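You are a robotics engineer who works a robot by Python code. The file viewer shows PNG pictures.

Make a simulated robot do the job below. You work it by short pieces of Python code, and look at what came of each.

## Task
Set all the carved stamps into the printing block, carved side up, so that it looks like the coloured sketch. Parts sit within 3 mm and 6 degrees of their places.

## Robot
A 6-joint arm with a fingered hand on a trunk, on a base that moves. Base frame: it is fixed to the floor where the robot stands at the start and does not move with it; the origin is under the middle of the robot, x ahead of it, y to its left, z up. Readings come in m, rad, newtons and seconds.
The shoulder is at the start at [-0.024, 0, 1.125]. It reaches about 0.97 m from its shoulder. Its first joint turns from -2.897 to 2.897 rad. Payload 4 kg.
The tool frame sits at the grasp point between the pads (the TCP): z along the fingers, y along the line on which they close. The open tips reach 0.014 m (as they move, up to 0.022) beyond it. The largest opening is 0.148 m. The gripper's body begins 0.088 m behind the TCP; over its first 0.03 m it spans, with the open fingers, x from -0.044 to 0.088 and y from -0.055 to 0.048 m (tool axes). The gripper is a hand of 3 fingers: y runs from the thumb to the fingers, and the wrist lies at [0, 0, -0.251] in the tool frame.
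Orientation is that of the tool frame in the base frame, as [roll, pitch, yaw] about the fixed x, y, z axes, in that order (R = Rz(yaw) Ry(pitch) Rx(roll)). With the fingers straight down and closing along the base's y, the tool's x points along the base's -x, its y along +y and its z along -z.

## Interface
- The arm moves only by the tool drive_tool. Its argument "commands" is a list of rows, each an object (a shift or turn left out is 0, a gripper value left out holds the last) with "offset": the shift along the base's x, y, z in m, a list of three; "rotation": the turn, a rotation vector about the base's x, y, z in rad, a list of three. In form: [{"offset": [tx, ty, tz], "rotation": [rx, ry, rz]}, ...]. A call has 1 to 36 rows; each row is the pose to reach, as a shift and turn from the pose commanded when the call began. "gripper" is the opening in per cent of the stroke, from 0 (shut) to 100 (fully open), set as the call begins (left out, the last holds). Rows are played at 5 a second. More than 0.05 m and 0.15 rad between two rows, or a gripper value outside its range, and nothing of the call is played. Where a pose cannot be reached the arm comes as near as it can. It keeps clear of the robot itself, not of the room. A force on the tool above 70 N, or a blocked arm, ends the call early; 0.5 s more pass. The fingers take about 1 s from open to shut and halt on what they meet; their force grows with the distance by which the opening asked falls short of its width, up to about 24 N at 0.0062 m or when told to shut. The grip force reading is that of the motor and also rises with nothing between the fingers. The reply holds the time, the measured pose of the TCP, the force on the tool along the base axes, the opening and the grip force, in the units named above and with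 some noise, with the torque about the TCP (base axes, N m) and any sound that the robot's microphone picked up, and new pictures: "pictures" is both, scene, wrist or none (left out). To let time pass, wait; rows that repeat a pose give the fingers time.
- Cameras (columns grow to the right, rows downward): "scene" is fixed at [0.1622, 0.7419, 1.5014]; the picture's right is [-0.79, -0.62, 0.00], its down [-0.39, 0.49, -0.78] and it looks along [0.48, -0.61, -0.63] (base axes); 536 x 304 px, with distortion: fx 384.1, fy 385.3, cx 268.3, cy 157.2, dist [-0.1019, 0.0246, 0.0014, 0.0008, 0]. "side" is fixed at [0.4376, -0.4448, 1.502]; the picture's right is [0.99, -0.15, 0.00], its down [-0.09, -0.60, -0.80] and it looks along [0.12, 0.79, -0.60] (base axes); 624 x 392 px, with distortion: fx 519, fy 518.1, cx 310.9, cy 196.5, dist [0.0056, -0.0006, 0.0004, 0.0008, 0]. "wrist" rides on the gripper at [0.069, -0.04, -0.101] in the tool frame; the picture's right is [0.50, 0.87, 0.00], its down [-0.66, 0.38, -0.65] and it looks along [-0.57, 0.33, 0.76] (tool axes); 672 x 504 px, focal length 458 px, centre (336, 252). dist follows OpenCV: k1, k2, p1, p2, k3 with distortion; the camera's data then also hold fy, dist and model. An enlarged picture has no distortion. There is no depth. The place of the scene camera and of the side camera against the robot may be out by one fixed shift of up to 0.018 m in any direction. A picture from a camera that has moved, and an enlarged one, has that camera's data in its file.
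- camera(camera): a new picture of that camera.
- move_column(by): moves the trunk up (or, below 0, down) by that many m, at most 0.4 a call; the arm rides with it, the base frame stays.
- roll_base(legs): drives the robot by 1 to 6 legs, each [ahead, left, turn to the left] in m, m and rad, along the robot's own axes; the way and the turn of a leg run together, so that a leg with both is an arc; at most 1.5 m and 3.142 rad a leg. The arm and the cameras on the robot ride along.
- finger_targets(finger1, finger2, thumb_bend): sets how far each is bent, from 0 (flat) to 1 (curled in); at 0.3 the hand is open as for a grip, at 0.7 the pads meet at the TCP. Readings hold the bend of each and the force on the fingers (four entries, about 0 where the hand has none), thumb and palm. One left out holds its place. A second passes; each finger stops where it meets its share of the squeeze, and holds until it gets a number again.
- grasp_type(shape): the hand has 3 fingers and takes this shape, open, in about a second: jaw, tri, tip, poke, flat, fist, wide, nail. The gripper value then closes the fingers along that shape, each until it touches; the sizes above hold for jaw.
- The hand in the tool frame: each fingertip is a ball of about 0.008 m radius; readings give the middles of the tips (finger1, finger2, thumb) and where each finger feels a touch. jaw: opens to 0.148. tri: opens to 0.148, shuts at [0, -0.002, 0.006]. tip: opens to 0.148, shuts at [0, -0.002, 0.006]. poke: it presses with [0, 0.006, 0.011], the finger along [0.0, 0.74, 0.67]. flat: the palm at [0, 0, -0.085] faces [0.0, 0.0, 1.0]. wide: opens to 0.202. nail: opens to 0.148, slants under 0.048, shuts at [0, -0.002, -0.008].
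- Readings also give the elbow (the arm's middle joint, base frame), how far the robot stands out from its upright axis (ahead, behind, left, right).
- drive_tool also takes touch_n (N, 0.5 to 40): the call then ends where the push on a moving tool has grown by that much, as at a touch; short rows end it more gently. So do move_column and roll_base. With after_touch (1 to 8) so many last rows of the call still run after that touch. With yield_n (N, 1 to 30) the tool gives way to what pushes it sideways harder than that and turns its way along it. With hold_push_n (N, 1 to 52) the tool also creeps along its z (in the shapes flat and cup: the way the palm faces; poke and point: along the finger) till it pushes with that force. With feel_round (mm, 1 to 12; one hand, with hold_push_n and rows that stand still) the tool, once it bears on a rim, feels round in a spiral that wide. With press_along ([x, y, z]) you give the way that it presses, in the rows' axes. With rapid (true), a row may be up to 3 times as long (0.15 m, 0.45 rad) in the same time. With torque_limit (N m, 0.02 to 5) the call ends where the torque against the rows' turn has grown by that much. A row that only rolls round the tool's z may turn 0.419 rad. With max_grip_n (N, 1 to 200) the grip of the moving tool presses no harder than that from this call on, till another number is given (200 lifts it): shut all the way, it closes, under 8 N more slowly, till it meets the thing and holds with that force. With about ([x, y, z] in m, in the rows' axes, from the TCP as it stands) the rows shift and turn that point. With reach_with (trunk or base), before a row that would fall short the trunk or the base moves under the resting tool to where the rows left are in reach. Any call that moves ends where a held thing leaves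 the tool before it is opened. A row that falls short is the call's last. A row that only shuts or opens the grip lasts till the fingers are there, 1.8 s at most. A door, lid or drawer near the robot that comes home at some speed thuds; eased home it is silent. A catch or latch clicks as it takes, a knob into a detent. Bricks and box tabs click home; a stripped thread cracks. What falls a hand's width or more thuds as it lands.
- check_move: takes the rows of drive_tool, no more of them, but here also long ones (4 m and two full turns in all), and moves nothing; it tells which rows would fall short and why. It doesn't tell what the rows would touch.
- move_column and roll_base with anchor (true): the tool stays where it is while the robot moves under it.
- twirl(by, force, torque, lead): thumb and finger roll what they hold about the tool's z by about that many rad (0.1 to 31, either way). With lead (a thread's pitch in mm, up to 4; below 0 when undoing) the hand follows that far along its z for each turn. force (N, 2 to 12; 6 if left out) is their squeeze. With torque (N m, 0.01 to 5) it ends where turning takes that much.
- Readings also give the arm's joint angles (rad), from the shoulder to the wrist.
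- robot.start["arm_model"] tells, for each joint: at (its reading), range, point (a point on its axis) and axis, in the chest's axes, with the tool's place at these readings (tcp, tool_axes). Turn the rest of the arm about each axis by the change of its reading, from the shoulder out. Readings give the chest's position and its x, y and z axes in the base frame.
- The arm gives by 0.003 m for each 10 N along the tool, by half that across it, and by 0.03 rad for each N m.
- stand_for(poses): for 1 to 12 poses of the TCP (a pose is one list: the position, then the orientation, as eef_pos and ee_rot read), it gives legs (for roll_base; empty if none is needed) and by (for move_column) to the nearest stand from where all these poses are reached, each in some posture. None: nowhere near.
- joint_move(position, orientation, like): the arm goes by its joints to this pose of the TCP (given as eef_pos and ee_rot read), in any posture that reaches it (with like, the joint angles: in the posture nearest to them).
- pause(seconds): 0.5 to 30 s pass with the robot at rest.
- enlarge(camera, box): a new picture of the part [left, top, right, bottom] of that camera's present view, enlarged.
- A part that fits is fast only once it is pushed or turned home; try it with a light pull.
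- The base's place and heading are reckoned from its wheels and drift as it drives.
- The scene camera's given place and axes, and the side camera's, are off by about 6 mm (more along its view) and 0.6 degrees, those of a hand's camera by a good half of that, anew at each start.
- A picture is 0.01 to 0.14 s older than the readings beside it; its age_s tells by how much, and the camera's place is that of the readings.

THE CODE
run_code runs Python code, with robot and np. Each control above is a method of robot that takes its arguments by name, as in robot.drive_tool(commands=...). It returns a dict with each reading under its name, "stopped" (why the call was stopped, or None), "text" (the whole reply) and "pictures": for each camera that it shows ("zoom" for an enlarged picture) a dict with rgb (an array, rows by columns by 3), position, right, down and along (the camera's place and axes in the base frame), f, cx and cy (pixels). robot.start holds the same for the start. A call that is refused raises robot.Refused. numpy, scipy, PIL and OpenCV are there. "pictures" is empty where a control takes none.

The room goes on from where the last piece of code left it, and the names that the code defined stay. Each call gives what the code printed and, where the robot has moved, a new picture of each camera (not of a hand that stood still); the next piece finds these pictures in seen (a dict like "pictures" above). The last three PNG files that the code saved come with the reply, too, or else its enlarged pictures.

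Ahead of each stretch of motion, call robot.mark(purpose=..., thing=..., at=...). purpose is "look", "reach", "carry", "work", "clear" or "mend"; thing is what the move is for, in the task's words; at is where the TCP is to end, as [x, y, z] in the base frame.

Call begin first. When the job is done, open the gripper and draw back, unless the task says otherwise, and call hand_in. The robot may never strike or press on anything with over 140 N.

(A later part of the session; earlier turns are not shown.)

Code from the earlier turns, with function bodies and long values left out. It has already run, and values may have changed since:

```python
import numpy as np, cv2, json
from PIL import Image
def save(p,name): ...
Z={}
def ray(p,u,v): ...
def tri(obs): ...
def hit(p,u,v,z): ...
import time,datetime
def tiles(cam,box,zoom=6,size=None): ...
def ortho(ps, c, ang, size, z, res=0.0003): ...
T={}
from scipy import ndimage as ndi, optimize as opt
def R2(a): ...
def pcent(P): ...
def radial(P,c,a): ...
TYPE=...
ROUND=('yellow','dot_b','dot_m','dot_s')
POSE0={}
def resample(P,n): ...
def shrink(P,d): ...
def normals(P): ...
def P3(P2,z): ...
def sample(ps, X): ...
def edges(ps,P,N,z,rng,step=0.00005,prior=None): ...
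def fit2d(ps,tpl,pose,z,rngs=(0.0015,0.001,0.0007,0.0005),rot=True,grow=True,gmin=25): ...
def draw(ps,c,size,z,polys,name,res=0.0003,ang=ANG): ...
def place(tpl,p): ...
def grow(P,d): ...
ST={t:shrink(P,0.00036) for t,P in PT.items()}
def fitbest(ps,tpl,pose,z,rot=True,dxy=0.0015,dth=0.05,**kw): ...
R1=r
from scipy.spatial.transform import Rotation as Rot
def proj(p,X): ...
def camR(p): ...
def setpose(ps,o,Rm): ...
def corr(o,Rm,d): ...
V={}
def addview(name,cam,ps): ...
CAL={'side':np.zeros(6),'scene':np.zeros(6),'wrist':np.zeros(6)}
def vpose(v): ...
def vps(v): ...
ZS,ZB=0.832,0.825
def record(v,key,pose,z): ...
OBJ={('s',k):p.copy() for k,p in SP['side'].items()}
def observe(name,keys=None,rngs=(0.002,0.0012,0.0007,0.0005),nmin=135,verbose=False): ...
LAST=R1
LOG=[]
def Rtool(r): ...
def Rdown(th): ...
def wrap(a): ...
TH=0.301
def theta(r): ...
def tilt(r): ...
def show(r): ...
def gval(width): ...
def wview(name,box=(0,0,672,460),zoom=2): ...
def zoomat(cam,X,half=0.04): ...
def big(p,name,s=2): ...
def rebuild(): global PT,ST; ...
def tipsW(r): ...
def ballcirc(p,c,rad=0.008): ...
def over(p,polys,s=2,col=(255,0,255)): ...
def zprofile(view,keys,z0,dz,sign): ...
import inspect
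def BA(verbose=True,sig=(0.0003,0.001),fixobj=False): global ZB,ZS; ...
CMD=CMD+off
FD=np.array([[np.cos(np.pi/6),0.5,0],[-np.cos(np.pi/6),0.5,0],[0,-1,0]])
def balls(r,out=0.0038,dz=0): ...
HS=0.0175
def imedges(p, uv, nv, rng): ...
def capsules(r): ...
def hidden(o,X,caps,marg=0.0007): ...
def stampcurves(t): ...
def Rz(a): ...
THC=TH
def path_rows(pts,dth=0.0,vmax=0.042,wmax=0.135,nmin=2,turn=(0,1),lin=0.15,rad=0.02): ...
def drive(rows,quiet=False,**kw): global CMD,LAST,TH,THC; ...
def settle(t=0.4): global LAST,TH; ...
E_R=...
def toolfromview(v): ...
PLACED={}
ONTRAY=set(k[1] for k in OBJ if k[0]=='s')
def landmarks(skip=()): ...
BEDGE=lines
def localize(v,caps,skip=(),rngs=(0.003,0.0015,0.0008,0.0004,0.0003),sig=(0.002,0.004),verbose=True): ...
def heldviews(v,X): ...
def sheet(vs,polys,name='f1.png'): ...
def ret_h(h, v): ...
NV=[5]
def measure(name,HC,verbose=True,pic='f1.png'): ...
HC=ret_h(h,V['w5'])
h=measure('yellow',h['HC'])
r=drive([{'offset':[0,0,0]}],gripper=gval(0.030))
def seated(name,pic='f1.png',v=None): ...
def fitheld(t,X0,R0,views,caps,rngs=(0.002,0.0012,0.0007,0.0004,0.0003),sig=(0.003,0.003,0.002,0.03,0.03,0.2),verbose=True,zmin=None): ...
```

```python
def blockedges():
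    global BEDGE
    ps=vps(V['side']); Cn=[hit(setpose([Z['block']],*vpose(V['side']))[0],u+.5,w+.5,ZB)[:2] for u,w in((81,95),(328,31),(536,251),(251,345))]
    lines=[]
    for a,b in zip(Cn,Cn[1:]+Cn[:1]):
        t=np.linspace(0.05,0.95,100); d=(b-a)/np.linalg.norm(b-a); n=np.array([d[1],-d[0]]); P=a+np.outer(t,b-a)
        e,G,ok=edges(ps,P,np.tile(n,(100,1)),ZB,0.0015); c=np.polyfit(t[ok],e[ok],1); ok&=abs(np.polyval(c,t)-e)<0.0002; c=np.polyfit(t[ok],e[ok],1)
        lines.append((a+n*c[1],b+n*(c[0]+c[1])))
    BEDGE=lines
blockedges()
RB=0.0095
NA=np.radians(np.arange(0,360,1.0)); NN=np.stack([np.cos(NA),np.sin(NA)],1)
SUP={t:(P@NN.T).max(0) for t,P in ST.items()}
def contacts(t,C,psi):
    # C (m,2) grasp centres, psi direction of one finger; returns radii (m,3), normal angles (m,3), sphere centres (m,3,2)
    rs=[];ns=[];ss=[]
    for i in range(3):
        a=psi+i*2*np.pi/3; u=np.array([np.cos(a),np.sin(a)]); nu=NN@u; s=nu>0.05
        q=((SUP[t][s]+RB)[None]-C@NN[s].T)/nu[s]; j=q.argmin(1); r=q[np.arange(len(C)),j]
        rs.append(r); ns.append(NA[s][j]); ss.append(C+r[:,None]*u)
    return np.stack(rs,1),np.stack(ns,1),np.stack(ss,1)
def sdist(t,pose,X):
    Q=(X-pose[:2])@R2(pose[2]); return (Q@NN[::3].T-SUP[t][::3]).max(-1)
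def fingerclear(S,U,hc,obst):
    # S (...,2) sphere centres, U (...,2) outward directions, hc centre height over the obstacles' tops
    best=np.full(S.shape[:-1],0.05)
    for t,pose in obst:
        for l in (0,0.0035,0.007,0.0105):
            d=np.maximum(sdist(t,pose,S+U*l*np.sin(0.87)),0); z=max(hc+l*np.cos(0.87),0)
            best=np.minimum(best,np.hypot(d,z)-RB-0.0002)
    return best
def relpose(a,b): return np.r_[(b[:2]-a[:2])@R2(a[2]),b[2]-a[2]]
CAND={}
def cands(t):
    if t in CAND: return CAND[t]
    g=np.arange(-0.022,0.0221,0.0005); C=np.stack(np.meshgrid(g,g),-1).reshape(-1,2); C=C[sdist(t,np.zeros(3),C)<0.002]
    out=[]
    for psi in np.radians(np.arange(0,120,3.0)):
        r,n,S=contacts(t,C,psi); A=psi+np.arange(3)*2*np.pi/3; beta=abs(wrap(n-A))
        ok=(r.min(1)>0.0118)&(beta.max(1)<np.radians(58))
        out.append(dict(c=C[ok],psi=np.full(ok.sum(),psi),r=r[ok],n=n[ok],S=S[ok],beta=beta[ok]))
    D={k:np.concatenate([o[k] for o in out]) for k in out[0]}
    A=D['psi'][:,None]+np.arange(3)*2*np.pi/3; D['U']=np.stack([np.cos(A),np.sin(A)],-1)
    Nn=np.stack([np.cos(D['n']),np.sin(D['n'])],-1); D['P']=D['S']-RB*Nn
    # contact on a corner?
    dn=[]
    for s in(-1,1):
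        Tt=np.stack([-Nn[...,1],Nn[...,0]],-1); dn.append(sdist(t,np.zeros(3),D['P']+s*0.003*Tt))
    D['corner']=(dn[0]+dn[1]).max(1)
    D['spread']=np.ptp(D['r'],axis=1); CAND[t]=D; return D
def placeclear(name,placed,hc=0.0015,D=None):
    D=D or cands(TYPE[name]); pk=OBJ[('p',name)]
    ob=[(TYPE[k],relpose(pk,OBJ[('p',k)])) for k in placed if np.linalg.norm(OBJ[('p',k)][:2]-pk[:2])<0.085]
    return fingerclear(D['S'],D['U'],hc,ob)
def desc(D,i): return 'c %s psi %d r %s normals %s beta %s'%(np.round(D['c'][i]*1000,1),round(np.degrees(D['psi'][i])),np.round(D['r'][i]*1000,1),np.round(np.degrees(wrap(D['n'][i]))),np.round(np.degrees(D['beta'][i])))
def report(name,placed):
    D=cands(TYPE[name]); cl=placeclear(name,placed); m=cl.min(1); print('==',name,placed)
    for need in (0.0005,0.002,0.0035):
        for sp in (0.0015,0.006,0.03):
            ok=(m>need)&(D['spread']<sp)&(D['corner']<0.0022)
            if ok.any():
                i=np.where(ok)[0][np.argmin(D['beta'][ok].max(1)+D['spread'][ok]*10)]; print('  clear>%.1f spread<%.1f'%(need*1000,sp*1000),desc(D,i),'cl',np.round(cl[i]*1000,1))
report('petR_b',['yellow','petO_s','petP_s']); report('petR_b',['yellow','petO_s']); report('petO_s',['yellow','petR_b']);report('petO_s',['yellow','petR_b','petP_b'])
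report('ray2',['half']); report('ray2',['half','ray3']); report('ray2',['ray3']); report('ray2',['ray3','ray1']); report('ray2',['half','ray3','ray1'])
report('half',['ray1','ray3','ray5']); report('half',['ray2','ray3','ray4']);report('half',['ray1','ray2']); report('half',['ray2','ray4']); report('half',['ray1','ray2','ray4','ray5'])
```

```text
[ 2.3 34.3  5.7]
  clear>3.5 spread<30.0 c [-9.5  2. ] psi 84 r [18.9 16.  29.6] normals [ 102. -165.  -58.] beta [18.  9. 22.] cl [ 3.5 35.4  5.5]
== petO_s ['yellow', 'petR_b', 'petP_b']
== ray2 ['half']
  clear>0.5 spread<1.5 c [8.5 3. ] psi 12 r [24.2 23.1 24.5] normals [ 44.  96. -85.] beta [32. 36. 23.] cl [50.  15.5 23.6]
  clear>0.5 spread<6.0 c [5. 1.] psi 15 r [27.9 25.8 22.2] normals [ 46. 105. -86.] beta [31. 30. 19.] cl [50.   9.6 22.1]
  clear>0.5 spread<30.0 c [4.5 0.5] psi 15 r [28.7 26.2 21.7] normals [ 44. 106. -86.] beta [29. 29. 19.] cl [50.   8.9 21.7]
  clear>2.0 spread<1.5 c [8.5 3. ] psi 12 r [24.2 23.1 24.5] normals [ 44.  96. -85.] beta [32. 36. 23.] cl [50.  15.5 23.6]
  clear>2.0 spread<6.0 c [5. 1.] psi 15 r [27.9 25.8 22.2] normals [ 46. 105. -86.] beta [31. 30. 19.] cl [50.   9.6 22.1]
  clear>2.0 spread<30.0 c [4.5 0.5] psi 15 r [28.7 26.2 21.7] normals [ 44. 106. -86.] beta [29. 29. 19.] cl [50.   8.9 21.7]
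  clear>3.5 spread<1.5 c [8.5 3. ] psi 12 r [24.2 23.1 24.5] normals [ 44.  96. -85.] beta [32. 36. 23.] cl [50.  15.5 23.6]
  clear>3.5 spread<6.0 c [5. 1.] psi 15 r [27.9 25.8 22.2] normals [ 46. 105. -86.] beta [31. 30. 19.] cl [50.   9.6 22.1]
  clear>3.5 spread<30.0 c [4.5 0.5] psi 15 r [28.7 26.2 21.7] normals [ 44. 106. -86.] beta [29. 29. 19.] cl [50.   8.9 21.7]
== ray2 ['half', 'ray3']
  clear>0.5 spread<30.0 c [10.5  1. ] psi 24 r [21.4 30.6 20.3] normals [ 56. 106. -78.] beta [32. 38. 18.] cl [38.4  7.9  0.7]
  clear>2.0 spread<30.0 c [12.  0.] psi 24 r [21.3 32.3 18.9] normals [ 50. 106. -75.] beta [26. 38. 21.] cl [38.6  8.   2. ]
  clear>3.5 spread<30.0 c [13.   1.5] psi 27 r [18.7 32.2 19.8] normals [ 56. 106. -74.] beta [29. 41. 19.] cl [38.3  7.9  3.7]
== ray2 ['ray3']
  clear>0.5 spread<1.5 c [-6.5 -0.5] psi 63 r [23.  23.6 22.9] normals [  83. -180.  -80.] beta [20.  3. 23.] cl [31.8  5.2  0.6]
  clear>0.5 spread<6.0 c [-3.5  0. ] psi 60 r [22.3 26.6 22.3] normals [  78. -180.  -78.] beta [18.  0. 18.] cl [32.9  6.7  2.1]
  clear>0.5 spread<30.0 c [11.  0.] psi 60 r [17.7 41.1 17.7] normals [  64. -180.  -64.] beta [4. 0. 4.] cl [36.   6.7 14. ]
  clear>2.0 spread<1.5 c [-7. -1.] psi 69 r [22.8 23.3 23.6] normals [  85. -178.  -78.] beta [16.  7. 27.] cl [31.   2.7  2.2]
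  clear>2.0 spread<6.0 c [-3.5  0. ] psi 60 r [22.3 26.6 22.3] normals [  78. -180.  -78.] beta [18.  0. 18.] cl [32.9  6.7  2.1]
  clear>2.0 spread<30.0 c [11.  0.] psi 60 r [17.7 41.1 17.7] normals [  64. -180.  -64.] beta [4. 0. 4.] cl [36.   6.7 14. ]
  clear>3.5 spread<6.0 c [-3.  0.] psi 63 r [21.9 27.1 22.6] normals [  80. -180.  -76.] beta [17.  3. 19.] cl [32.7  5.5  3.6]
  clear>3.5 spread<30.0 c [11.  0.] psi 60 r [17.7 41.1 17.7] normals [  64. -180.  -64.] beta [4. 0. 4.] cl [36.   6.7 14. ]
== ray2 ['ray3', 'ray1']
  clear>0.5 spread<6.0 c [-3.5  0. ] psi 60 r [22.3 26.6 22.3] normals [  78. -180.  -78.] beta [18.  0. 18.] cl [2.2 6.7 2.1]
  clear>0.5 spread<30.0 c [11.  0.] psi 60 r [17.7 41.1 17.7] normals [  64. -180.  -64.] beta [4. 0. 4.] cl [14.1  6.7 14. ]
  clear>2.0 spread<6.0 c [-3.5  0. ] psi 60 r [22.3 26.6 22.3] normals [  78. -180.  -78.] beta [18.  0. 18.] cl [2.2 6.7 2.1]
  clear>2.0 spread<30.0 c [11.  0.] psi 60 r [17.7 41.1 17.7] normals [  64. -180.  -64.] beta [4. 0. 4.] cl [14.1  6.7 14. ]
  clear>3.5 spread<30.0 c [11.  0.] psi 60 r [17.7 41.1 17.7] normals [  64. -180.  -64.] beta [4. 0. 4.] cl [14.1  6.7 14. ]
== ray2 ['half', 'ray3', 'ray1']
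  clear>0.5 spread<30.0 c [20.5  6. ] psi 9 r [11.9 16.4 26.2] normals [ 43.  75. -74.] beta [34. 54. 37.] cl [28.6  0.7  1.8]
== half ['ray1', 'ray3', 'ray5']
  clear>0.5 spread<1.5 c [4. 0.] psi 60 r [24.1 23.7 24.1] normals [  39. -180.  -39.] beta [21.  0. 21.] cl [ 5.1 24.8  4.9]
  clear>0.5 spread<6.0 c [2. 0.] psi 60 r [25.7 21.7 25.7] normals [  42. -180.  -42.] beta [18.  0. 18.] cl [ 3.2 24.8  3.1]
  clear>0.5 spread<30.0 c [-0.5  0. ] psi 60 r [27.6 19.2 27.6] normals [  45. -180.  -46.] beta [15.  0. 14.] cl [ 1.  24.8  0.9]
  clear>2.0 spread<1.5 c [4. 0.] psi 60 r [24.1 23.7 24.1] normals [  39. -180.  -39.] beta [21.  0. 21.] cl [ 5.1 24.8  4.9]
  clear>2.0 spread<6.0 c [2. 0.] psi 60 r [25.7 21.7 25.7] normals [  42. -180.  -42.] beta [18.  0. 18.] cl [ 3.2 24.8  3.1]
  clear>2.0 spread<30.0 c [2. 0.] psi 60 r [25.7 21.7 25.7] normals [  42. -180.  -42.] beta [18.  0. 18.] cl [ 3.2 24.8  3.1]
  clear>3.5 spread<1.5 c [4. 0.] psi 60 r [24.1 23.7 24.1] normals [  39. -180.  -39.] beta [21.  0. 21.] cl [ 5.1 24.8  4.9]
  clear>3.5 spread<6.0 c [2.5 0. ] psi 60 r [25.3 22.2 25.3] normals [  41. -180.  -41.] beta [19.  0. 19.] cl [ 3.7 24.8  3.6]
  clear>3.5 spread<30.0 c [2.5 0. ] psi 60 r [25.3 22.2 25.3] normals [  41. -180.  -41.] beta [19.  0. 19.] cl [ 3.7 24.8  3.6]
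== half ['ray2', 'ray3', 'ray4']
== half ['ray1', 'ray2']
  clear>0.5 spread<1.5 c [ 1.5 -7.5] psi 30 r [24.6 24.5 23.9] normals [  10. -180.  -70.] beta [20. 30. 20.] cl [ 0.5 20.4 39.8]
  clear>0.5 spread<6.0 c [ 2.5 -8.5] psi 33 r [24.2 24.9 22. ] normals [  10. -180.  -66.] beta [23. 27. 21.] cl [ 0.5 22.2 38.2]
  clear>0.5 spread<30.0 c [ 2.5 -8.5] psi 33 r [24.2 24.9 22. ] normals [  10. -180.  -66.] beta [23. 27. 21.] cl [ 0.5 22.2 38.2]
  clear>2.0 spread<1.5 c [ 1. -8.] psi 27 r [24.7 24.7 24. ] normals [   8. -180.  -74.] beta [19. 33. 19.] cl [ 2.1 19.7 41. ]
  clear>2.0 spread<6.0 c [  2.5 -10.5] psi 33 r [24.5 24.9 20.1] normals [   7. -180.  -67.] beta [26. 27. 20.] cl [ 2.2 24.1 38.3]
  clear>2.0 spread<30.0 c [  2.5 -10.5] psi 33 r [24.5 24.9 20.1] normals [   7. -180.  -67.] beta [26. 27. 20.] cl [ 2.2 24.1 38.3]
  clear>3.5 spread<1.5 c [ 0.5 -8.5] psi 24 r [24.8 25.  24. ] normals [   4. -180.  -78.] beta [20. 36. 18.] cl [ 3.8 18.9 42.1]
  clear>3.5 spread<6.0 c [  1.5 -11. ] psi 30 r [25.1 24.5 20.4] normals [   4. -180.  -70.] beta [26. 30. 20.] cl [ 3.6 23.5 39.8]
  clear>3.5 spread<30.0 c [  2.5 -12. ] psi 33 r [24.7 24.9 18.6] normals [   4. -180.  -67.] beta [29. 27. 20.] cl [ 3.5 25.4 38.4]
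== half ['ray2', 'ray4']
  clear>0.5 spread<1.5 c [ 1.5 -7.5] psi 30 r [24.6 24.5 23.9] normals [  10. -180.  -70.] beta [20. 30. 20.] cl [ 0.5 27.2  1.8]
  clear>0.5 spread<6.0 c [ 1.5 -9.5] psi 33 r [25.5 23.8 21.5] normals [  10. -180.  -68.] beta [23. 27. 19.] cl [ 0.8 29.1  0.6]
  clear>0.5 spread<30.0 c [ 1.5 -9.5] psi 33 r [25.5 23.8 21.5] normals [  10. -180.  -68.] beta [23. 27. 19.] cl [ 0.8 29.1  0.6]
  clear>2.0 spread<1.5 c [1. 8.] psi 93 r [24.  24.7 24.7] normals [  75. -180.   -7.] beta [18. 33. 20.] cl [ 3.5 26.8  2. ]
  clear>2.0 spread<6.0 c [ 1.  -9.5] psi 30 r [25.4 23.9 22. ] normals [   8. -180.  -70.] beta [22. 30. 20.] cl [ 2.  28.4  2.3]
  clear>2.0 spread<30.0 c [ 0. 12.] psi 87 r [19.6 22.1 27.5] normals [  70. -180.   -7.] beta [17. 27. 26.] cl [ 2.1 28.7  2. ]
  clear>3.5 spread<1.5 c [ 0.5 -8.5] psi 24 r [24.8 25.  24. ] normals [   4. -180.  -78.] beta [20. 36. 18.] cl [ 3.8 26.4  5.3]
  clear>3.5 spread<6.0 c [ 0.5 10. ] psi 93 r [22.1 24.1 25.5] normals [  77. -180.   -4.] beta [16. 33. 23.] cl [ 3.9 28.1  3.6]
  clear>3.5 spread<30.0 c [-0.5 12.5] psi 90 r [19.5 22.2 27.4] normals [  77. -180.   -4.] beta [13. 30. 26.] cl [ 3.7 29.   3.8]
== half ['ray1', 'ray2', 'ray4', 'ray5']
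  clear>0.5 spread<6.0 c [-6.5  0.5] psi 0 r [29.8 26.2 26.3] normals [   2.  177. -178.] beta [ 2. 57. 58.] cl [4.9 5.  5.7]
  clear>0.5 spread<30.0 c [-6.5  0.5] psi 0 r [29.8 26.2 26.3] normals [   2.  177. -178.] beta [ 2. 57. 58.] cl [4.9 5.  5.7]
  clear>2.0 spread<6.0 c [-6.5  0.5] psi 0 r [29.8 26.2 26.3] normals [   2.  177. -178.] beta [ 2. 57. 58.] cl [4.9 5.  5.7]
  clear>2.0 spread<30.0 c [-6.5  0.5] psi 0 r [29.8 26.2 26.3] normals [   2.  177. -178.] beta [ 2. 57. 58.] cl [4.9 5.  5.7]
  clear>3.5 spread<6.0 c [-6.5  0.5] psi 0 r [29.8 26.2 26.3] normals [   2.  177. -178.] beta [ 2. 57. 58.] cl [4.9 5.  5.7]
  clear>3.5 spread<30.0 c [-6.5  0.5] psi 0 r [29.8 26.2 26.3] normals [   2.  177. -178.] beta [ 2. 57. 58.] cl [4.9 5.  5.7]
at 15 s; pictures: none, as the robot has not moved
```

```python
def rep2(name,placed):
    D=cands(TYPE[name]); cl=placeclear(name,placed); m=cl.min(1); print('==',name,placed)
    for need,sp in ((0.0005,0.002),(0.002,0.008),(0.002,0.03),(0.0035,0.03)):
        ok=(m>need)&(D['spread']<sp)&(D['corner']<0.0022)
        if ok.any():
            i=np.where(ok)[0][np.argmin(D['beta'][ok].max(1)+D['spread'][ok]*10)]; print('  ',desc(D,i),'cl',np.round(cl[i]*1000,1))
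rep2('petR_b',['yellow','petO_s','petP_s']); rep2('petR_b',['yellow','petO_s']); rep2('petO_s',['yellow','petR_b'])
X=np.array(LAST['eef_pos']); v=V['w9']; o,Rm=vpose(v)
ER=E_R@Rot.from_rotvec(CAL['wrist'][3:]).as_matrix(); ET=np.array([0.0693,-0.04,-0.101])+E_R@CAL['wrist'][:3]; print('ET',ET)
print('yellow in tool',ET+ER@HC['X'])
caps=capsules(LAST); pts=[]
ims=[]
for cam in('side','scene'):
    p=zoomat(cam,X+[0,0,0.07],0.14)
    ims.append(over(p,[ballcirc(p,c,R_)[::2] for a,b,R_ in caps for c in(a,b)]+[ballcirc(p,X+Rtool(LAST)@[0.078,-0.045,-0.112],0.02)],1)[:306])
Image.fromarray(np.hstack(ims)).resize((1740,459),Image.LANCZOS).save('f1.png')
sc=lambda p,cam:setpose([p],*vpose(V[cam]))[0]
SR=sc(Z['s_rack'],'scene'); ZT_=ZS-HS-0.002
for n,(u,w) in dict(box_near=(704,566),box_far=(511,513),rack_near=(463,503),rack_far=(318,473)).items(): print(n,hit(SR,u/2,w/2,ZT_))
Ss=sc(Z['s_sketch'],'scene'); Zk=sc(Z['sketch'],'side'); Zt=sc(Z['tray'],'side'); Zp=sc(Z['pens'],'side')
print('red top',tri([(Zt,490,213),(Ss,938/2,31/2)])); print('blue top',tri([(Zt,548,192),(Ss,905/2,24/2)]))
print('sketch tr',tri([(Zk,524,137),(Ss,444/2,19/2)]));print('sketch tl',tri([(Zk,284,5),(Ss,61/2,267/2)]))
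print('sketch br',tri([(Zk,352,377),(Ss,631/2,293/2)]));print('sketch bl',tri([(Zk,169,204),(Ss,369/2,592/2)]))
print('box top',tri([(Zt,343,340),(Ss,957/2,186/2)]))
def height(p,xy,u,w):
    o,d=ray(p,u,w); t=(xy[:2]-o[:2])@d[:2]/(d[:2]@d[:2]); return o[2]+t*d[2]
b=hit(Zp,439,303,ZT_+0.004); print('red barrel',b,height(Zp,b,440,201)); b=hit(Zp,377,318,ZT_+0.004); print('brown',b,height(Zp,b,376,268)); b=hit(Zp,225,250,ZT_+0.012); print('socket',b,height(Zp,b,224,212))
b=hit(SR,343/2,435/2,ZT_+0.015); print('divider',b,height(SR,b,340/2,345/2)); b=hit(SR,447/2,460/2,ZT_+0.015); print('divider',b,height(SR,b,447/2,390/2))
S1=sc(Z['s_tray'],'scene')
print('tray',[hit(S1,u/2,w/2,ZS-0.0125)[:2] for u,w in((722,578),(129,393),(425,52),(938,176))])
```

```text
== petR_b ['yellow', 'petO_s', 'petP_s']
   c [-14.5   0. ] psi 60 r [26.2 14.  26.2] normals [  82. -180.  -82.] beta [22.  0. 22.] cl [ 2.4 40.1  2.1]
   c [-16.5  -0.5] psi 60 r [27.  12.  25.9] normals [  87. -177.  -90.] beta [27.  3. 30.] cl [ 3.6 39.8  3.6]
== petR_b ['yellow', 'petO_s']
   c [-4.  1.] psi 45 r [24.2 23.8 23.9] normals [ 66. 162. -79.] beta [21.  3.  4.] cl [12.7 43.3  0.5]
   c [-8.5 -1.5] psi 51 r [27.7 20.2 22.6] normals [ 66. 174. -80.] beta [15.  3. 11.] cl [17.5 41.   2. ]
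   c [-8.5 -1.5] psi 51 r [27.7 20.2 22.6] normals [ 66. 174. -80.] beta [15.  3. 11.] cl [17.5 41.   2. ]
   c [-9.5  0. ] psi 48 r [27.1 18.9 24. ] normals [ 66. 165. -85.] beta [18.  3. 13.] cl [17.7 42.   3.6]
== petO_s ['yellow', 'petR_b']
   c [-6.5 -2. ] psi 87 r [23.3 17.4 24.8] normals [  97. -147.  -58.] beta [10.  6. 25.] cl [ 2.  38.1  5.6]
   c [-9.   3.5] psi 81 r [17.8 16.7 30.1] normals [ 100. -170.  -58.] beta [19. 11. 19.] cl [ 2.3 34.3  5.7]
   c [-9.5  2. ] psi 84 r [18.9 16.  29.6] normals [ 102. -165.  -58.] beta [18.  9. 22.] cl [ 3.5 35.4  5.5]
ET [ 0.0693 -0.0385 -0.1038]
yellow in tool [-0.0007  0.0004  0.0018]
box_near [ 0.6641 -0.0376  0.8024]
box_far [ 0.7826 -0.01    0.8024]
rack_near [ 0.8112 -0.0003  0.8024]
rack_far [0.8999 0.0299 0.8024]
red top (array([ 0.7148, -0.0669,  1.0207]), [np.float64(0.6), np.float64(0.6)])
blue top (array([ 0.7491, -0.0596,  1.0214]), [np.float64(0.8), np.float64(0.8)])
sketch tr (array([1.0128, 0.2571, 1.0651]), [np.float64(0.1), np.float64(0.1)])
sketch tl (array([0.9028, 0.619 , 1.0643]), [np.float64(0.5), np.float64(0.5)])
sketch br (array([0.8706, 0.2152, 0.806 ]), [np.float64(1.2), np.float64(1.2)])
sketch bl (array([0.7605, 0.5749, 0.8069]), [np.float64(0.1), np.float64(0.1)])
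box top (array([ 0.663 , -0.0382,  0.8828]), [np.float64(1.2), np.float64(1.2)])
red barrel [0.6541 0.6821 0.8064] 0.9038228787946883
brown [0.5982 0.6663 0.8064] 0.8548645519871194
socket [0.4783 0.7883 0.8144] 0.8523021565358685
divider [0.9001 0.0061 0.8174] 0.88006503067535
divider [ 0.8333 -0.0124  0.8174] 0.8661592824240624
tray [array([0.5493, 0.2615]), array([0.8144, 0.3364]), array([0.8919, 0.0717]), array([ 0.6261, -0.0064])]
at 15 s; pictures: f1.png
```

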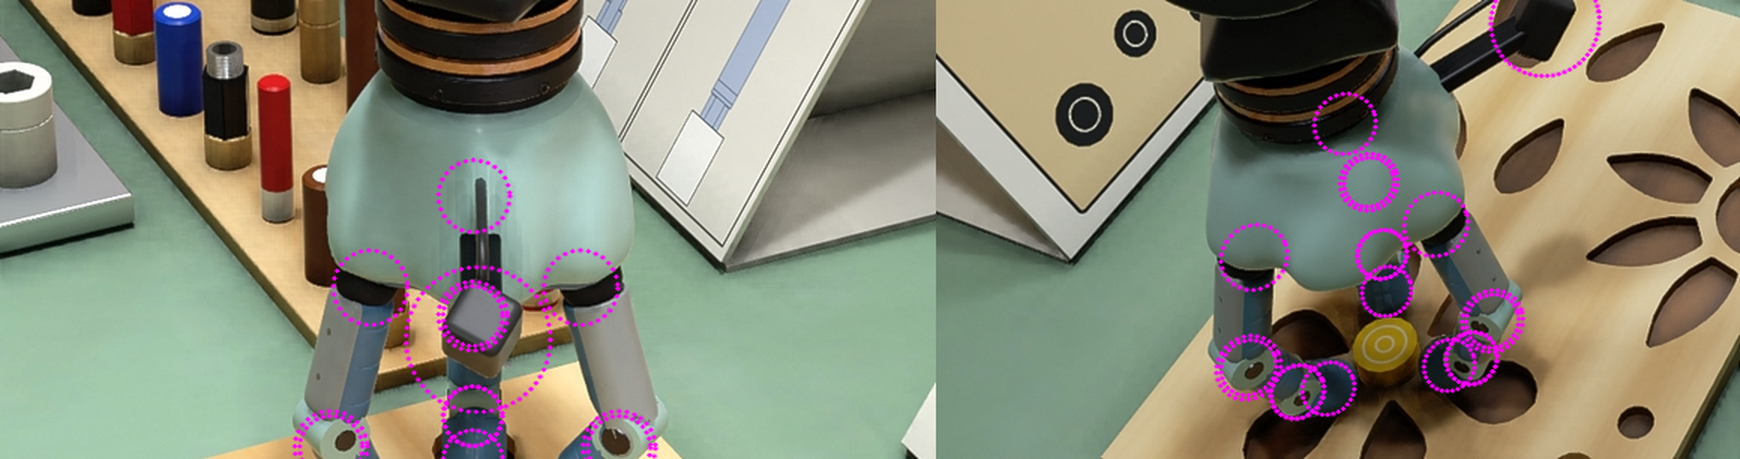

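```python
def polysd(P,X):
    P=np.array(P); E=np.roll(P,-1,0)-P; N=np.stack([E[:,1],-E[:,0]],1); N/=np.linalg.norm(N,axis=1)[:,None]
    if ((P.mean(0)-P)*N).sum(1).max()>0: N=-N
    return ((X[...,None,:]-P)*N).sum(-1).max(-1)
UP=np.array([np.cos(0.291),np.sin(0.291)]); RT=np.array([UP[1],-UP[0]])
def rect(a,b,d): a=np.array(a);b=np.array(b); return [a,b,b+RT*d,a+RT*d]
PRISM=[(rect((0.663,-0.038),(0.783,-0.009),0.25),0.90),(rect((0.685,-0.048),(0.775,-0.026),0.22),0.985),(rect((0.700,-0.058),(0.762,-0.043),0.2),1.023),
       (rect((0.811,0.0),(0.905,0.031),0.25),0.825),(rect((0.828,-0.008),(0.905,0.012),0.25),0.885),
       (rect((0.575,0.652),(0.62,0.667),-0.3),0.865),(rect((0.635,0.668),(0.665,0.677),-0.3),0.906)]
SKN=np.cross(np.array([0.7605,0.5749,0.8069])-[0.8706,0.2152,0.806],np.array([1.0128,0.2571,1.0651])-[0.8706,0.2152,0.806]); SKN/=np.linalg.norm(SKN); SKN*=np.sign(SKN[2])
def envclear(X,R_):
    best=np.full(X.shape[:-1],1.0)
    for P,zt in PRISM: best=np.minimum(best,np.hypot(np.maximum(polysd(P,X[...,:2]),0),np.maximum(X[...,2]-zt,0)))
    Q=X-[0.8706,0.2152,0.806]; best=np.minimum(best,np.hypot(np.maximum(Q@SKN,0),np.maximum(Q[...,:2]@RT,0)))
    return best-R_
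def toW(pose,X): return X@R2(pose[2]).T+pose[:2]
TRAYP=[(0.5493,0.2615),(0.8144,0.3364),(0.8919,0.0717),(0.6261,-0.0064)]
GAP=0.003
PL={}
def prep(name):
    D0=cands(TYPE[name]); s=(np.round(D0['c']*2000).astype(int)%2==0).all(1)|(D0['spread']<0.0015); s&=(D0['corner']<0.0035)&(D0['beta'].max(1)<np.radians(52))
    D={k:v[s] for k,v in D0.items()}; sp=OBJ[('s',name)]; pk=OBJ[('p',name)]
    D['pick']={k:fingerclear(D['S']+D['U']*GAP,D['U'],-0.003,[(TYPE[k],relpose(sp,OBJ[('s',k)]))]).min(1) for k in ONTRAY if k!=name and np.linalg.norm(OBJ[('s',k)][:2]-sp[:2])<0.085}
    D['place']={k:fingerclear(D['S'],D['U'],0.0012,[(TYPE[k],relpose(pk,OBJ[('p',k)]))]).min(1) for k in POSE0 if k!=name and np.linalg.norm(OBJ[('p',k)][:2]-pk[:2])<0.08}
    D['pick']={k:v for k,v in D['pick'].items() if v.min()<0.004}; D['place']={k:v for k,v in D['place'].items() if v.min()<0.005}
    kn=D['c'][:,None]+D['U']*(0.038+0.55*(D['r']-0.0038+GAP))[...,None]
    env=[]
    for pose,z in((sp,ZS+0.003),(pk,ZB+HS+0.001)):
        K=toW(pose,kn); env.append(envclear(np.concatenate([K,np.full(K.shape[:2]+(1,),z+0.033)],-1),0.011).min(1))
        C=toW(pose,D['c'])
        for hh,R_ in((0.105,0.052),(0.15,0.045),(0.2,0.05)): env.append(envclear(np.c_[C,np.full(len(C),z+hh)],R_))
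    D['env']=np.min(env,0)
    D['rim']=-polysd(TRAYP,toW(sp,D['S']+D['U']*GAP)).max(1)
    # how far the three contact normals are from balancing by themselves
    Nn=np.stack([np.cos(D['n']),np.sin(D['n'])],-1); D['gapang']=np.max([(D['n'][:,(i+1)%3]-D['n'][:,i])%(2*np.pi) for i in range(3)],0)
    b=np.degrees(D['beta'].max(1)); sp_=D['spread']*1000
    D['base']=(b/25)**2+np.where(sp_>1.5,0.8+sp_/20,sp_/10)+np.maximum(D['corner']*1000-1.3,0)**2*1.2+np.maximum(0.012-D['env'],0)*400+np.maximum(np.degrees(D['gapang'])-170,0)/25+np.maximum(0.013-D['r'].min(1),0)*400+np.clip(0.006-D['rim'],0,0.004)*60
    PL[name]=D; return D
MEMO={}
def bestgrasp(name,tray,placed,extra=None):
    D=PL[name]; key=(name,frozenset(k for k in D['pick'] if k in tray),frozenset(k for k in D['place'] if k in placed))
    if key not in MEMO or extra is not None:
        a=np.min([D['pick'][k] for k in key[1]]+[np.full(len(D['base']),0.02)],0)*1000; b=np.min([D['place'][k] for k in key[2]]+[np.full(len(D['base']),0.02)],0)*1000
        c=D['base']+np.maximum(3.0-a,0)**2*0.15+np.maximum(-a,0)*1.5+np.maximum(4.0-b,0)**2*0.2+np.maximum(1-b,0)*3+(extra if extra is not None else 0)
        i=c.argmin(); out=(float(c[i]),i,a[i],b[i])
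        if extra is not None: return out
        MEMO[key]=out
    return MEMO[key]
ONTRAY.discard('yellow'); PLACED['yellow']=np.r_[OBJ[('p','yellow')][:2]+[-0.0001,0.0],0]
t0=time.time()
for k in ONTRAY: prep(k)
print(time.time()-t0,{k:len(D['base']) for k,D in PL.items()})
def plan(width=1500):
    beam={frozenset(PLACED):(0.0,[])}; allk=set(POSE0)
    for step in range(len(ONTRAY)):
        nxt={}
        for placed,(c,seq) in beam.items():
            tray=allk-placed
            for k in tray:
                cc=c+bestgrasp(k,tray,placed)[0]; key=placed|{k}
                if key not in nxt or cc<nxt[key][0]: nxt[key]=(cc,seq+[k])
        sc_={key:v[0]+sum(bestgrasp(k,set(),key)[0] for k in allk-key) for key,v in nxt.items()}
        beam={k:nxt[k] for k in sorted(nxt,key=sc_.get)[:width]}
    return list(beam.values())[0]
c,ORDER=plan(400); print(c,time.time()-t0)
def showplan(order):
    placed=set(PLACED); tray=set(POSE0)-placed
    for k in order:
        cc,i,a,b=bestgrasp(k,tray,placed); D=PL[k]; print('%-8s %.2f'%(k,cc),desc(D,i),'pick %.1f place %.1f env %.0f cor %.1f'%(a,b,D['env'][i]*1000,D['corner'][i]*1000)); placed.add(k); tray.discard(k)
showplan(ORDER)
# sketch, squared up
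o=np.array([0.7605,0.5749,0.8069]); ex=np.array([0.8706,0.2152,0.806])-o; ey=np.array([0.9028,0.619,1.0643])-o
U,Vv=np.meshgrid(np.linspace(0,1,1130),np.linspace(1,0,890))
Image.fromarray(np.nan_to_num(sample(setpose(T['side_sketch'],*vpose(V['side'])),o+U[...,None]*ex+Vv[...,None]*ey)).astype(np.uint8)).save('o1.png')
```

```text
100.7734055519104 {'leafG_s': 23564, 'petR_b': 25712, 'petR_s': 19028, 'petO_b': 25712, 'petP_b': 25712, 'petO_s': 19028, 'ray1': 26732, 'leafB_s': 23564, 'ray2': 26732, 'ray5': 26732, 'dot_b': 12344, 'leafG_b': 33938, 'leafB_b': 33938, 'ray3': 26732, 'dot_s': 3444, 'ray4': 26732, 'half': 22982, 'petP_s': 19028, 'dot_m': 6696}
32.68648938219929 103.31487536430359
dot_m    0.00 c [0. 0.] psi 36 r [18. 18. 18.] normals [ 36. 156. -84.] beta [0. 0. 0.] pick 3.6 place 20.0 env 80 cor 1.0
dot_b    0.23 c [0. 0.] psi 105 r [20.6 20.6 20.6] normals [ 105. -135.  -15.] beta [0. 0. 0.] pick 20.0 place 7.1 env 33 cor 0.8
leafB_s  1.30 c [-5. -2.] psi 78 r [22.7 22.9 23.1] normals [  84. -146.  -70.] beta [ 6. 16. 28.] pick 2.8 place 20.0 env 55 cor 0.9
leafG_b  0.92 c [-6.5 -1.5] psi 72 r [25.1 26.6 25.6] normals [  82. -156.  -70.] beta [10. 12. 22.] pick 6.9 place 12.7 env 30 cor 0.7
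leafB_b  0.92 c [-6.5 -1.5] psi 72 r [25.1 26.6 25.6] normals [  82. -156.  -70.] beta [10. 12. 22.] pick 6.6 place 18.3 env 83 cor 0.7
ray3     0.77 c [-6.5  0. ] psi 60 r [22.9 23.6 22.9] normals [  81. -180.  -81.] beta [21.  0. 21.] pick 9.0 place 20.0 env 90 cor 0.2
leafG_s  0.75 c [-6.5  1. ] psi 51 r [22.9 22.7 22.5] normals [ 72. 160. -84.] beta [21. 11. 15.] pick 5.6 place 7.5 env 44 cor 1.3
dot_s    0.00 c [0. 0.] psi 12 r [16. 16. 16.] normals [  12.  132. -108.] beta [0. 0. 0.] pick 4.6 place 4.9 env 104 cor 1.3
petR_s   0.08 c [-3.  0.] psi 60 r [21.6 21.8 21.6] normals [  66. -179.  -66.] beta [6. 1. 6.] pick 4.2 place 13.2 env 44 cor 1.3
petO_s   0.28 c [-2.5  0. ] psi 66 r [21.3 22.2 21.7] normals [  66. -170.  -64.] beta [ 0.  4. 10.] pick 2.6 place 10.6 env 60 cor 1.1
petP_b   3.64 c [-14.   0.] psi 60 r [26.2 14.5 26.2] normals [  81. -180.  -81.] beta [21.  0. 21.] pick 1.3 place 1.7 env 21 cor 1.3
ray4     1.78 c [0. 0.] psi 60 r [21.5 30.1 21.5] normals [  74. -180.  -74.] beta [14.  0. 14.] pick 20.0 place 4.9 env 13 cor 0.2
petP_s   0.08 c [-3.  0.] psi 60 r [21.6 21.8 21.6] normals [  66. -179.  -66.] beta [6. 1. 6.] pick 20.0 place 13.1 env 37 cor 1.3
petO_b   2.85 c [-15.   0.] psi 60 r [26.3 13.5 26.3] normals [  83. -180.  -83.] beta [23.  0. 23.] pick 20.0 place 2.3 env 73 cor 1.3
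half     2.25 c [-7. -1.] psi 42 r [31.7 13.3 31.7] normals [  37. -180.  -74.] beta [ 5. 18.  4.] pick 12.4 place 3.7 env 136 cor 0.4
ray5     4.73 c [11.  0.] psi 90 r [18.5 35.  20.8] normals [  74. -110.  -58.] beta [16. 40. 28.] pick 20.0 place 3.1 env 53 cor 0.7
ray2     4.65 c [13.  1.] psi 27 r [19.2 32.9 19.3] normals [ 56. 106. -73.] beta [29. 41. 20.] pick 20.0 place 3.6 env 120 cor 1.3
ray1     4.51 c [10. -3.] psi 30 r [24.2 38.1 15.8] normals [ 51. 115. -75.] beta [21. 35. 15.] pick 20.0 place 2.4 env 114 cor 1.6
petR_b   2.95 c [-15.   0.] psi 60 r [26.3 13.5 26.3] normals [  83. -180.  -83.] beta [23.  0. 23.] pick 20.0 place 2.2 env 47 cor 1.3
at 15 s; pictures: o1.png
```

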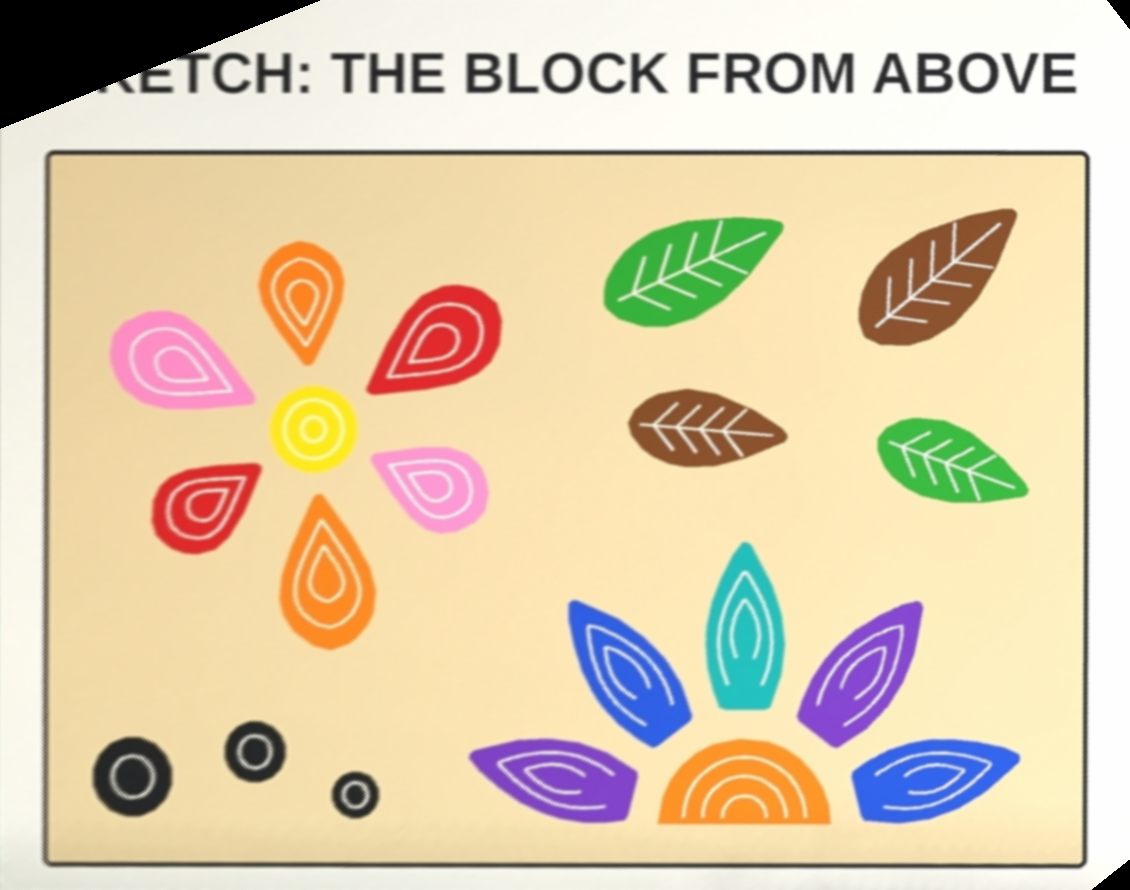

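```python
def truetool(v):
    o,Rm=vpose(v); Rt=Rm@ER.T; return o-Rt@ET,Rt
V['w9']['cmd']=(CMD.copy(),THC); V['w1']['cmd']=(np.array([0.5915,0.0628,1.0913]),0.3006); V['w2']['cmd']=(np.array([0.6125,0.1325,0.875]),0.3006); V['w3']['cmd']=(np.array([0.6131,0.136,0.8206]),0.3006); V['w4']['cmd']=(np.array([0.6116,0.1332,0.8238]),0.3006)
sav=dict(PLACED); PLACED.clear()
for n in['w5','w6','w7','w8','w9']: localize(V[n],capsules(V[n]['r']),verbose=False)
PLACED.update(sav)
def poseerr(v):
    o,Rt=truetool(v); c,th=v['cmd']; return o-c,Rot.from_matrix(Rt@Rdown(th).T).as_rotvec()
for n,v in V.items():
    if 'cmd' in v:
        e,a=poseerr(v); print(n,'cmd',v['cmd'][0],'err mm',np.round(e*1000,2),'rot mrad',np.round(a*1000,1),'reading-true',np.round((np.array(v['r']['eef_pos'])-truetool(v)[0])*1000,2),v['r']['joint angles'])
```

```text
Traceback (most recent call last):
  File "code36", line 12, in <module>
    e,a=poseerr(v); print(n,'cmd',v['cmd'][0],'err mm',np.round(e*1000,2),'rot mrad',np.round(a*1000,1),'reading-true',np.round((np.array(v['r']['eef_pos'])-truetool(v)[0])*1000,2),v['r']['joint angles'])
                                                                                                                                          ~^^^^^
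KeyError: 'r'
at 15 s; pictures: none, as the robot has not moved
```

```python
V['w1']['r']=R1
for n,v in V.items():
    if 'cmd' in v:
        e,a=poseerr(v); print(n,'cmd',v['cmd'][0],'err mm',np.round(e*1000,2),'rot mrad',np.round(a*1000,1),'reading-true',np.round((np.array(v['r']['eef_pos'])-truetool(v)[0])*1000,2),v['r']['joint angles'])
```

```text
w1 cmd [0.5915 0.0628 1.0913] err mm [1.44 0.69 0.61] rot mrad [ 1.3 -1.7 -0.4] reading-true [-1.44 -0.69 -0.61] [0.332, -0.073, 0.0, 2.091, 0.051, 1.0, -1.929]
w2 cmd [0.6125 0.1325 0.875 ] err mm [0.17 0.33 0.92] rot mrad [ 2.6 -1.6  0.1] reading-true [-1.57 -1.53 -0.22] [0.127, 0.401, 0.0, 2.203, 0.044, 0.407, -1.737]
w3 cmd [0.6131 0.136  0.8206] err mm [2.32 1.62 1.56] rot mrad [ 0.  -0.2 -0. ] reading-true [-1.72 -1.22 -0.86] [0.115, 0.546, 0.0, 2.178, 0.054, 0.286, -1.738]
w4 cmd [0.6116 0.1332 0.8238] err mm [1.59 1.13 0.83] rot mrad [ 1.2 -0.3 -0.1] reading-true [-1.39 -0.03 -1.33] [0.122, 0.538, 0.0, 2.189, 0.058, 0.284, -1.747]
w5 cmd [0.6069 0.5291 0.8402] err mm [0.15 0.06 1.97] rot mrad [ 5.2  1.4 -1.8] reading-true [-0.17 -0.62 -0.84] [-0.578, 0.853, 0.0, 1.384, -0.096, 0.794, -1.527]
w6 cmd [0.6087 0.5289 0.8366] err mm [0.79 0.2  2.16] rot mrad [ 5.6  1.5 -2.1] reading-true [-1.09 -0.4  -0.53] [-0.574, 0.862, 0.0, 1.375, -0.094, 0.792, -1.531]
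w7 cmd [0.6082 0.5288 0.8359] err mm [ 0.53 -0.18  1.95] rot mrad [ 5.6  0.7 -2.1] reading-true [-0.94 -0.02 -0.42] [-0.576, 0.862, 0.0, 1.381, -0.096, 0.787, -1.531]
w8 cmd [0.6082 0.5288 0.8324] err mm [0.59 0.54 2.37] rot mrad [ 5.6  1.3 -2.1] reading-true [-0.59 -0.44 -1.04] [-0.576, 0.869, 0.0, 1.375, -0.096, 0.787, -1.529]
w9 cmd [0.6082 0.5288 0.8324] err mm [0.42 1.02 2.36] rot mrad [ 5.9  1.1 -2. ] reading-true [-0.62 -0.52 -1.03] [-0.576, 0.869, 0.0, 1.375, -0.096, 0.785, -1.529]
at 15 s; pictures: none, as the robot has not moved
```

```python
RC=Rdown(THC)
def drive(rows,quiet=False,**kw):
    global LAST,TH,CMD,THC,RC
    r=robot.drive_tool(commands=rows,**kw); LAST=r; LOG.append(r); rv=np.array(rows[-1].get('rotation',[0,0,0]),float)
    if r['stopped'] is None:
        CMD=CMD+rows[-1].get('offset',[0,0,0]); THC+=rv[2]; RC=Rot.from_rotvec(rv).as_matrix()@RC; THC+=wrap(np.arctan2(-RC[0,1],RC[1,1])-THC); TH=THC; TH=theta(r)
    else: TH=theta(r); THC=TH; CMD=np.array(r['eef_pos']); RC=Rtool(r)
    if not quiet: show(r)
    return r
def path_rows(pts,th=None,vmax=0.044,wmax=0.143,pre=0.018,post=0.018,lean=None):
    p0=CMD.copy(); P=np.vstack([p0,pts]); dth=0.0 if th is None else th-THC
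    for it in range(4):
        if len(P)>2:
            Q=[P[0]]
            for i,(a,b) in enumerate(zip(P[:-1],P[1:])):
                L=np.linalg.norm(b-a); f=min(0.25,0.025/max(L,1e-9))
                if i>0: Q.append(a+f*(b-a))
                if i<len(P)-2: Q.append(b-f*(b-a))
            P=np.array(Q+[P[-1]])
    s=np.r_[0,np.cumsum(np.linalg.norm(np.diff(P,axis=0),axis=1))]; L=max(s[-1],1e-9)
    u=np.linspace(0,L,800); X=np.stack([np.interp(u,s,P[:,i]) for i in range(3)],1)
    a,b=min(pre,0.3*L),L-min(post,0.3*L); w=np.clip((u-a)/(b-a),0,1); w=ndi.uniform_filter1d(w,25,mode='nearest'); w=(w-w[0])/(w[-1]-w[0])
    D=np.diff(X,axis=0); cost=np.maximum(np.linalg.norm(D*[1,1,2.2],axis=1)/vmax,abs(np.diff(w)*dth)/wmax); c=np.r_[0,np.cumsum(cost)]
    for n in range(2,80):
        v=np.minimum(1,np.minimum((np.arange(n)+1)/2.5,(n-np.arange(n)-0.45)/3.2))
        if v.sum()>=c[-1]: break
    t=np.cumsum(v)/v.sum()*c[-1]
    Rl=Rot.from_matrix(Rdown(THC)@RC.T).as_rotvec() if th is not None else np.zeros(3)
    out=[]
    for ti in t:
        x=np.array([np.interp(ti,c,X[:,i]) for i in range(3)]); wi=np.interp(ti,c,w)
        out.append((x,Rot.from_rotvec((np.zeros(3) if lean is None else lean)*wi).as_matrix()@Rz(dth*wi)@Rot.from_rotvec(Rl*wi).as_matrix()@RC,dth*wi))
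    return out
def go(pts,th=None,**kw):
    pk_={k:kw.pop(k) for k in('vmax','pre','post','lean') if k in kw}
    way=path_rows(pts,th,**pk_); nch=1 if len(way)<=36 and abs(way[-1][2])<3.05 else 2
    for ch in np.array_split(np.arange(len(way)),nch):
        rows=[{'offset':(way[i][0]-CMD).tolist(),'rotation':Rot.from_matrix(way[i][1]@RC.T).as_rotvec().tolist()} for i in ch]
        r=drive(rows,**kw)
        if r['stopped']: raise RuntimeError(r['text'])
    return r
ERR=[]
def noteerr(v):
    o,Rt=truetool(v); ERR.append((CMD.copy(),THC,o-CMD,Rot.from_matrix(Rt@RC.T).as_rotvec())); v['cmd']=(CMD.copy(),THC)
    print('  hand err mm',np.round(ERR[-1][2]*1000,2),'mrad',np.round(ERR[-1][3]*1000,1))
for n in('w3','w4','w5','w6','w8'): ERR.append((*V[n]['cmd'],*poseerr(V[n])))
def errmodel(X,th):
    # Gaussian-process fit of true minus commanded pose over place and hand angle
    A=np.array([e[0][:2] for e in ERR]); t=np.array([e[1] for e in ERR]); Y=np.array([np.r_[e[2],e[3]] for e in ERR]); mu=Y.mean(0)
    def k(a,ta,b,tb): return np.exp(-((a[:,None]-b[None])**2).sum(-1)/(2*0.25**2))+0.8*np.cos(ta[:,None]-tb[None])
    K=k(A,t,A,t)+0.2*np.eye(len(A)); y=mu+(k(np.array([X[:2]]),np.array([th]),A,t)@np.linalg.solve(K,Y-mu))[0]
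    return y[:3],y[3:]
SH=np.array([0.2226,0.0642])
def camclear(C,th,z):
    d=np.array([np.cos(th+np.radians(210)),np.sin(th+np.radians(210))])
    return min(envclear(np.array([np.r_[C+d*0.09,z+0.112]]),0.021)[0],envclear(np.array([np.r_[C+d*0.06,z+0.125]]),0.02)[0])
def options(name,i,psi2=None):
    D=PL[name]; sp=OBJ[('s',name)]; pk=OBJ[('p',name)]; C1=toW(sp,D['c'][i]); C2=toW(pk,D['c'][i]); out=[]
    a1=np.arctan2(*(C1-SH)[::-1]); a2=np.arctan2(*(C2-SH)[::-1])
    for j in range(3):
        b1=D['psi'][i]+j*2*np.pi/3+sp[2]+np.pi/2
        for t1 in b1+2*np.pi*np.arange(-3,2):
            if not -4.4<t1-a1<1.25: continue
            bs=[t1+pk[2]-sp[2]+2*np.pi*m for m in(-2,-1,0,1,2)] if psi2 is None else [psi2+np.pi/2+m*2*np.pi/3 for m in range(-6,3)]
            for t2 in bs:
                if not -4.4<t2-a2<1.25 or abs(t2-t1)>3.5: continue
                cc=min(camclear(C1,t1,ZS+0.003),camclear(C2,t2,ZB+HS))
                if cc<0.015: continue
                out.append(dict(name=name,i=i,j=j,t1=t1,t2=t2,C1=C1,C2=C2,cc=cc,r=D['r'][i][[(j+2)%3,(j+1)%3,j]],cost=max(abs(t1-THC),0.8)+max(abs(t2-t1),0.8)+0.25*abs(t2+0.8)+max(0,0.035-cc)*30))
    out.sort(key=lambda o:o['cost'])
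    for o in out[:4]: print('  j',o['j'],'t1 %.2f t2 %.2f camclear %.3f cost %.2f'%(o['t1'],o['t2'],o['cc'],o['cost']),'r',np.round(o['r']*1000,1))
    return out
def choose(name,extra=None):
    D=PL[name]; psi2=None
    if name in ROUND:
        cc,i,a,b=bestgrasp(name,ONTRAY,set(),extra=-np.minimum(np.min([D['pick'][k] for k in D['pick'] if k in ONTRAY]+[np.full(len(D['base']),0.01)],0),0.01)*5+np.linalg.norm(D['c'],axis=1)*1000)
        s=np.where(np.linalg.norm(D['c'],axis=1)<1e-5)[0]; cl=np.min([D['place'][k][s] for k in D['place'] if k in PLACED]+[np.full(len(s),0.02)],0)
        psi2=D['psi'][s[np.argmax(np.minimum(cl,0.006)+0.0005*np.cos(3*(D['psi'][s]-np.radians(80))))]]; b=cl.max()*1000
    else: cc,i,a,b=bestgrasp(name,ONTRAY,set(PLACED),extra)
    print(name,'%.2f'%cc,desc(D,i),'pick %.1f place %.1f'%(a,b)); return options(name,i,psi2)[0]
NAMES={'dot_m':'middle black dot stamp','dot_b':'large black dot stamp','dot_s':'small black dot stamp','leafB_s':'small brown leaf stamp','leafB_b':'large brown leaf stamp','leafG_s':'small green leaf stamp','leafG_b':'large green leaf stamp',
'petR_s':'small red petal stamp','petR_b':'large red petal stamp','petO_s':'small orange petal stamp','petO_b':'large orange petal stamp','petP_s':'small pink petal stamp','petP_b':'large pink petal stamp','half':'orange half-sun stamp',
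'ray1':'left purple ray stamp','ray2':'left blue ray stamp','ray3':'teal ray stamp','ray4':'right purple ray stamp','ray5':'right blue ray stamp'}
def wfor(r): return 2*(r-0.0038-0.0078)
def look(skip=()):
    NV[0]+=1; v=wview('w%d'%NV[0]); localize(v,capsules(LAST),skip=skip,verbose=False)
    if v['inl'][0]<0.5*v['inl'][1] or v['inl'][0]<150: print('  WEAK view',v['inl'],np.round(v['d']*1000,1))
    for n in [n for n in V if n[0]=='w' and int(n[1:])<NV[0]-3 and int(n[1:])>5]: V[n]['ps']=[]
    return v
def rise(dz=0.02): return go([CMD+[0,0,dz]],quiet=True)
def reach(G,depth=0.0033,ZT=0.868):
    tgt=np.r_[G['C1'],ZS-depth+0.006]; e,a=errmodel(tgt,G['t1']); G['tgt']=tgt; c=tgt-e
    robot.mark(purpose='reach',thing=NAMES[G['name']],at=tgt.tolist())
    go([[*CMD[:2],max(ZT,CMD[2])],[*c[:2],ZT],c],th=G['t1']-a[2],gripper=gval(wfor(G['r'].mean()+GAP)),pre=0.003)
    v=look(); noteerr(v); o,Rt=truetool(v); print('  off from grasp pose mm',np.round((o-tgt)*1000,2),'tips',np.round((np.array(LAST['fingertips'])*FD).sum(1)*1000+3.8,1),v['inl'])
    return v
G=choose('dot_m')
rise(); v=reach(G)
```

```text
dot_m -0.02 c [0. 0.] psi 42 r [18. 18. 18.] normals [ 42. 162. -78.] beta [0. 0. 0.] pick 4.0 place 20.0
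  j 2 t1 0.21 t2 0.89 camclear 0.167 cost 2.02 r [18. 18. 18.]
  j 2 t1 0.21 t2 -1.20 camclear 0.138 cost 2.31 r [18. 18. 18.]
  j 1 t1 -1.88 t2 -1.20 camclear 0.138 cost 3.69 r [18. 18. 18.]
  j 1 t1 -1.88 t2 -3.30 camclear 0.089 cost 4.82 r [18. 18. 18.]
t 18.8 pos [0.6382 0.2517 0.8226] th 0.2106 tilt [-0.0037  0.0029] F [0.2, -0.1, -0.1] w 0.0187 ff 0.0 [0.0, 0.1, 0.0, 0.0, 0.1, 0.0] stop None
  hand err mm [3.27 0.09 0.28] mrad [4.7 1.  1.5]
  off from grasp pose mm [ 1.64 -1.04 -1.15] tips [20.6 20.6 20.8] (799, 919)
at 19 s; pictures: scene, wrist, side, 167_zoom.png, 168_zoom.png, 169_zoom.png
```

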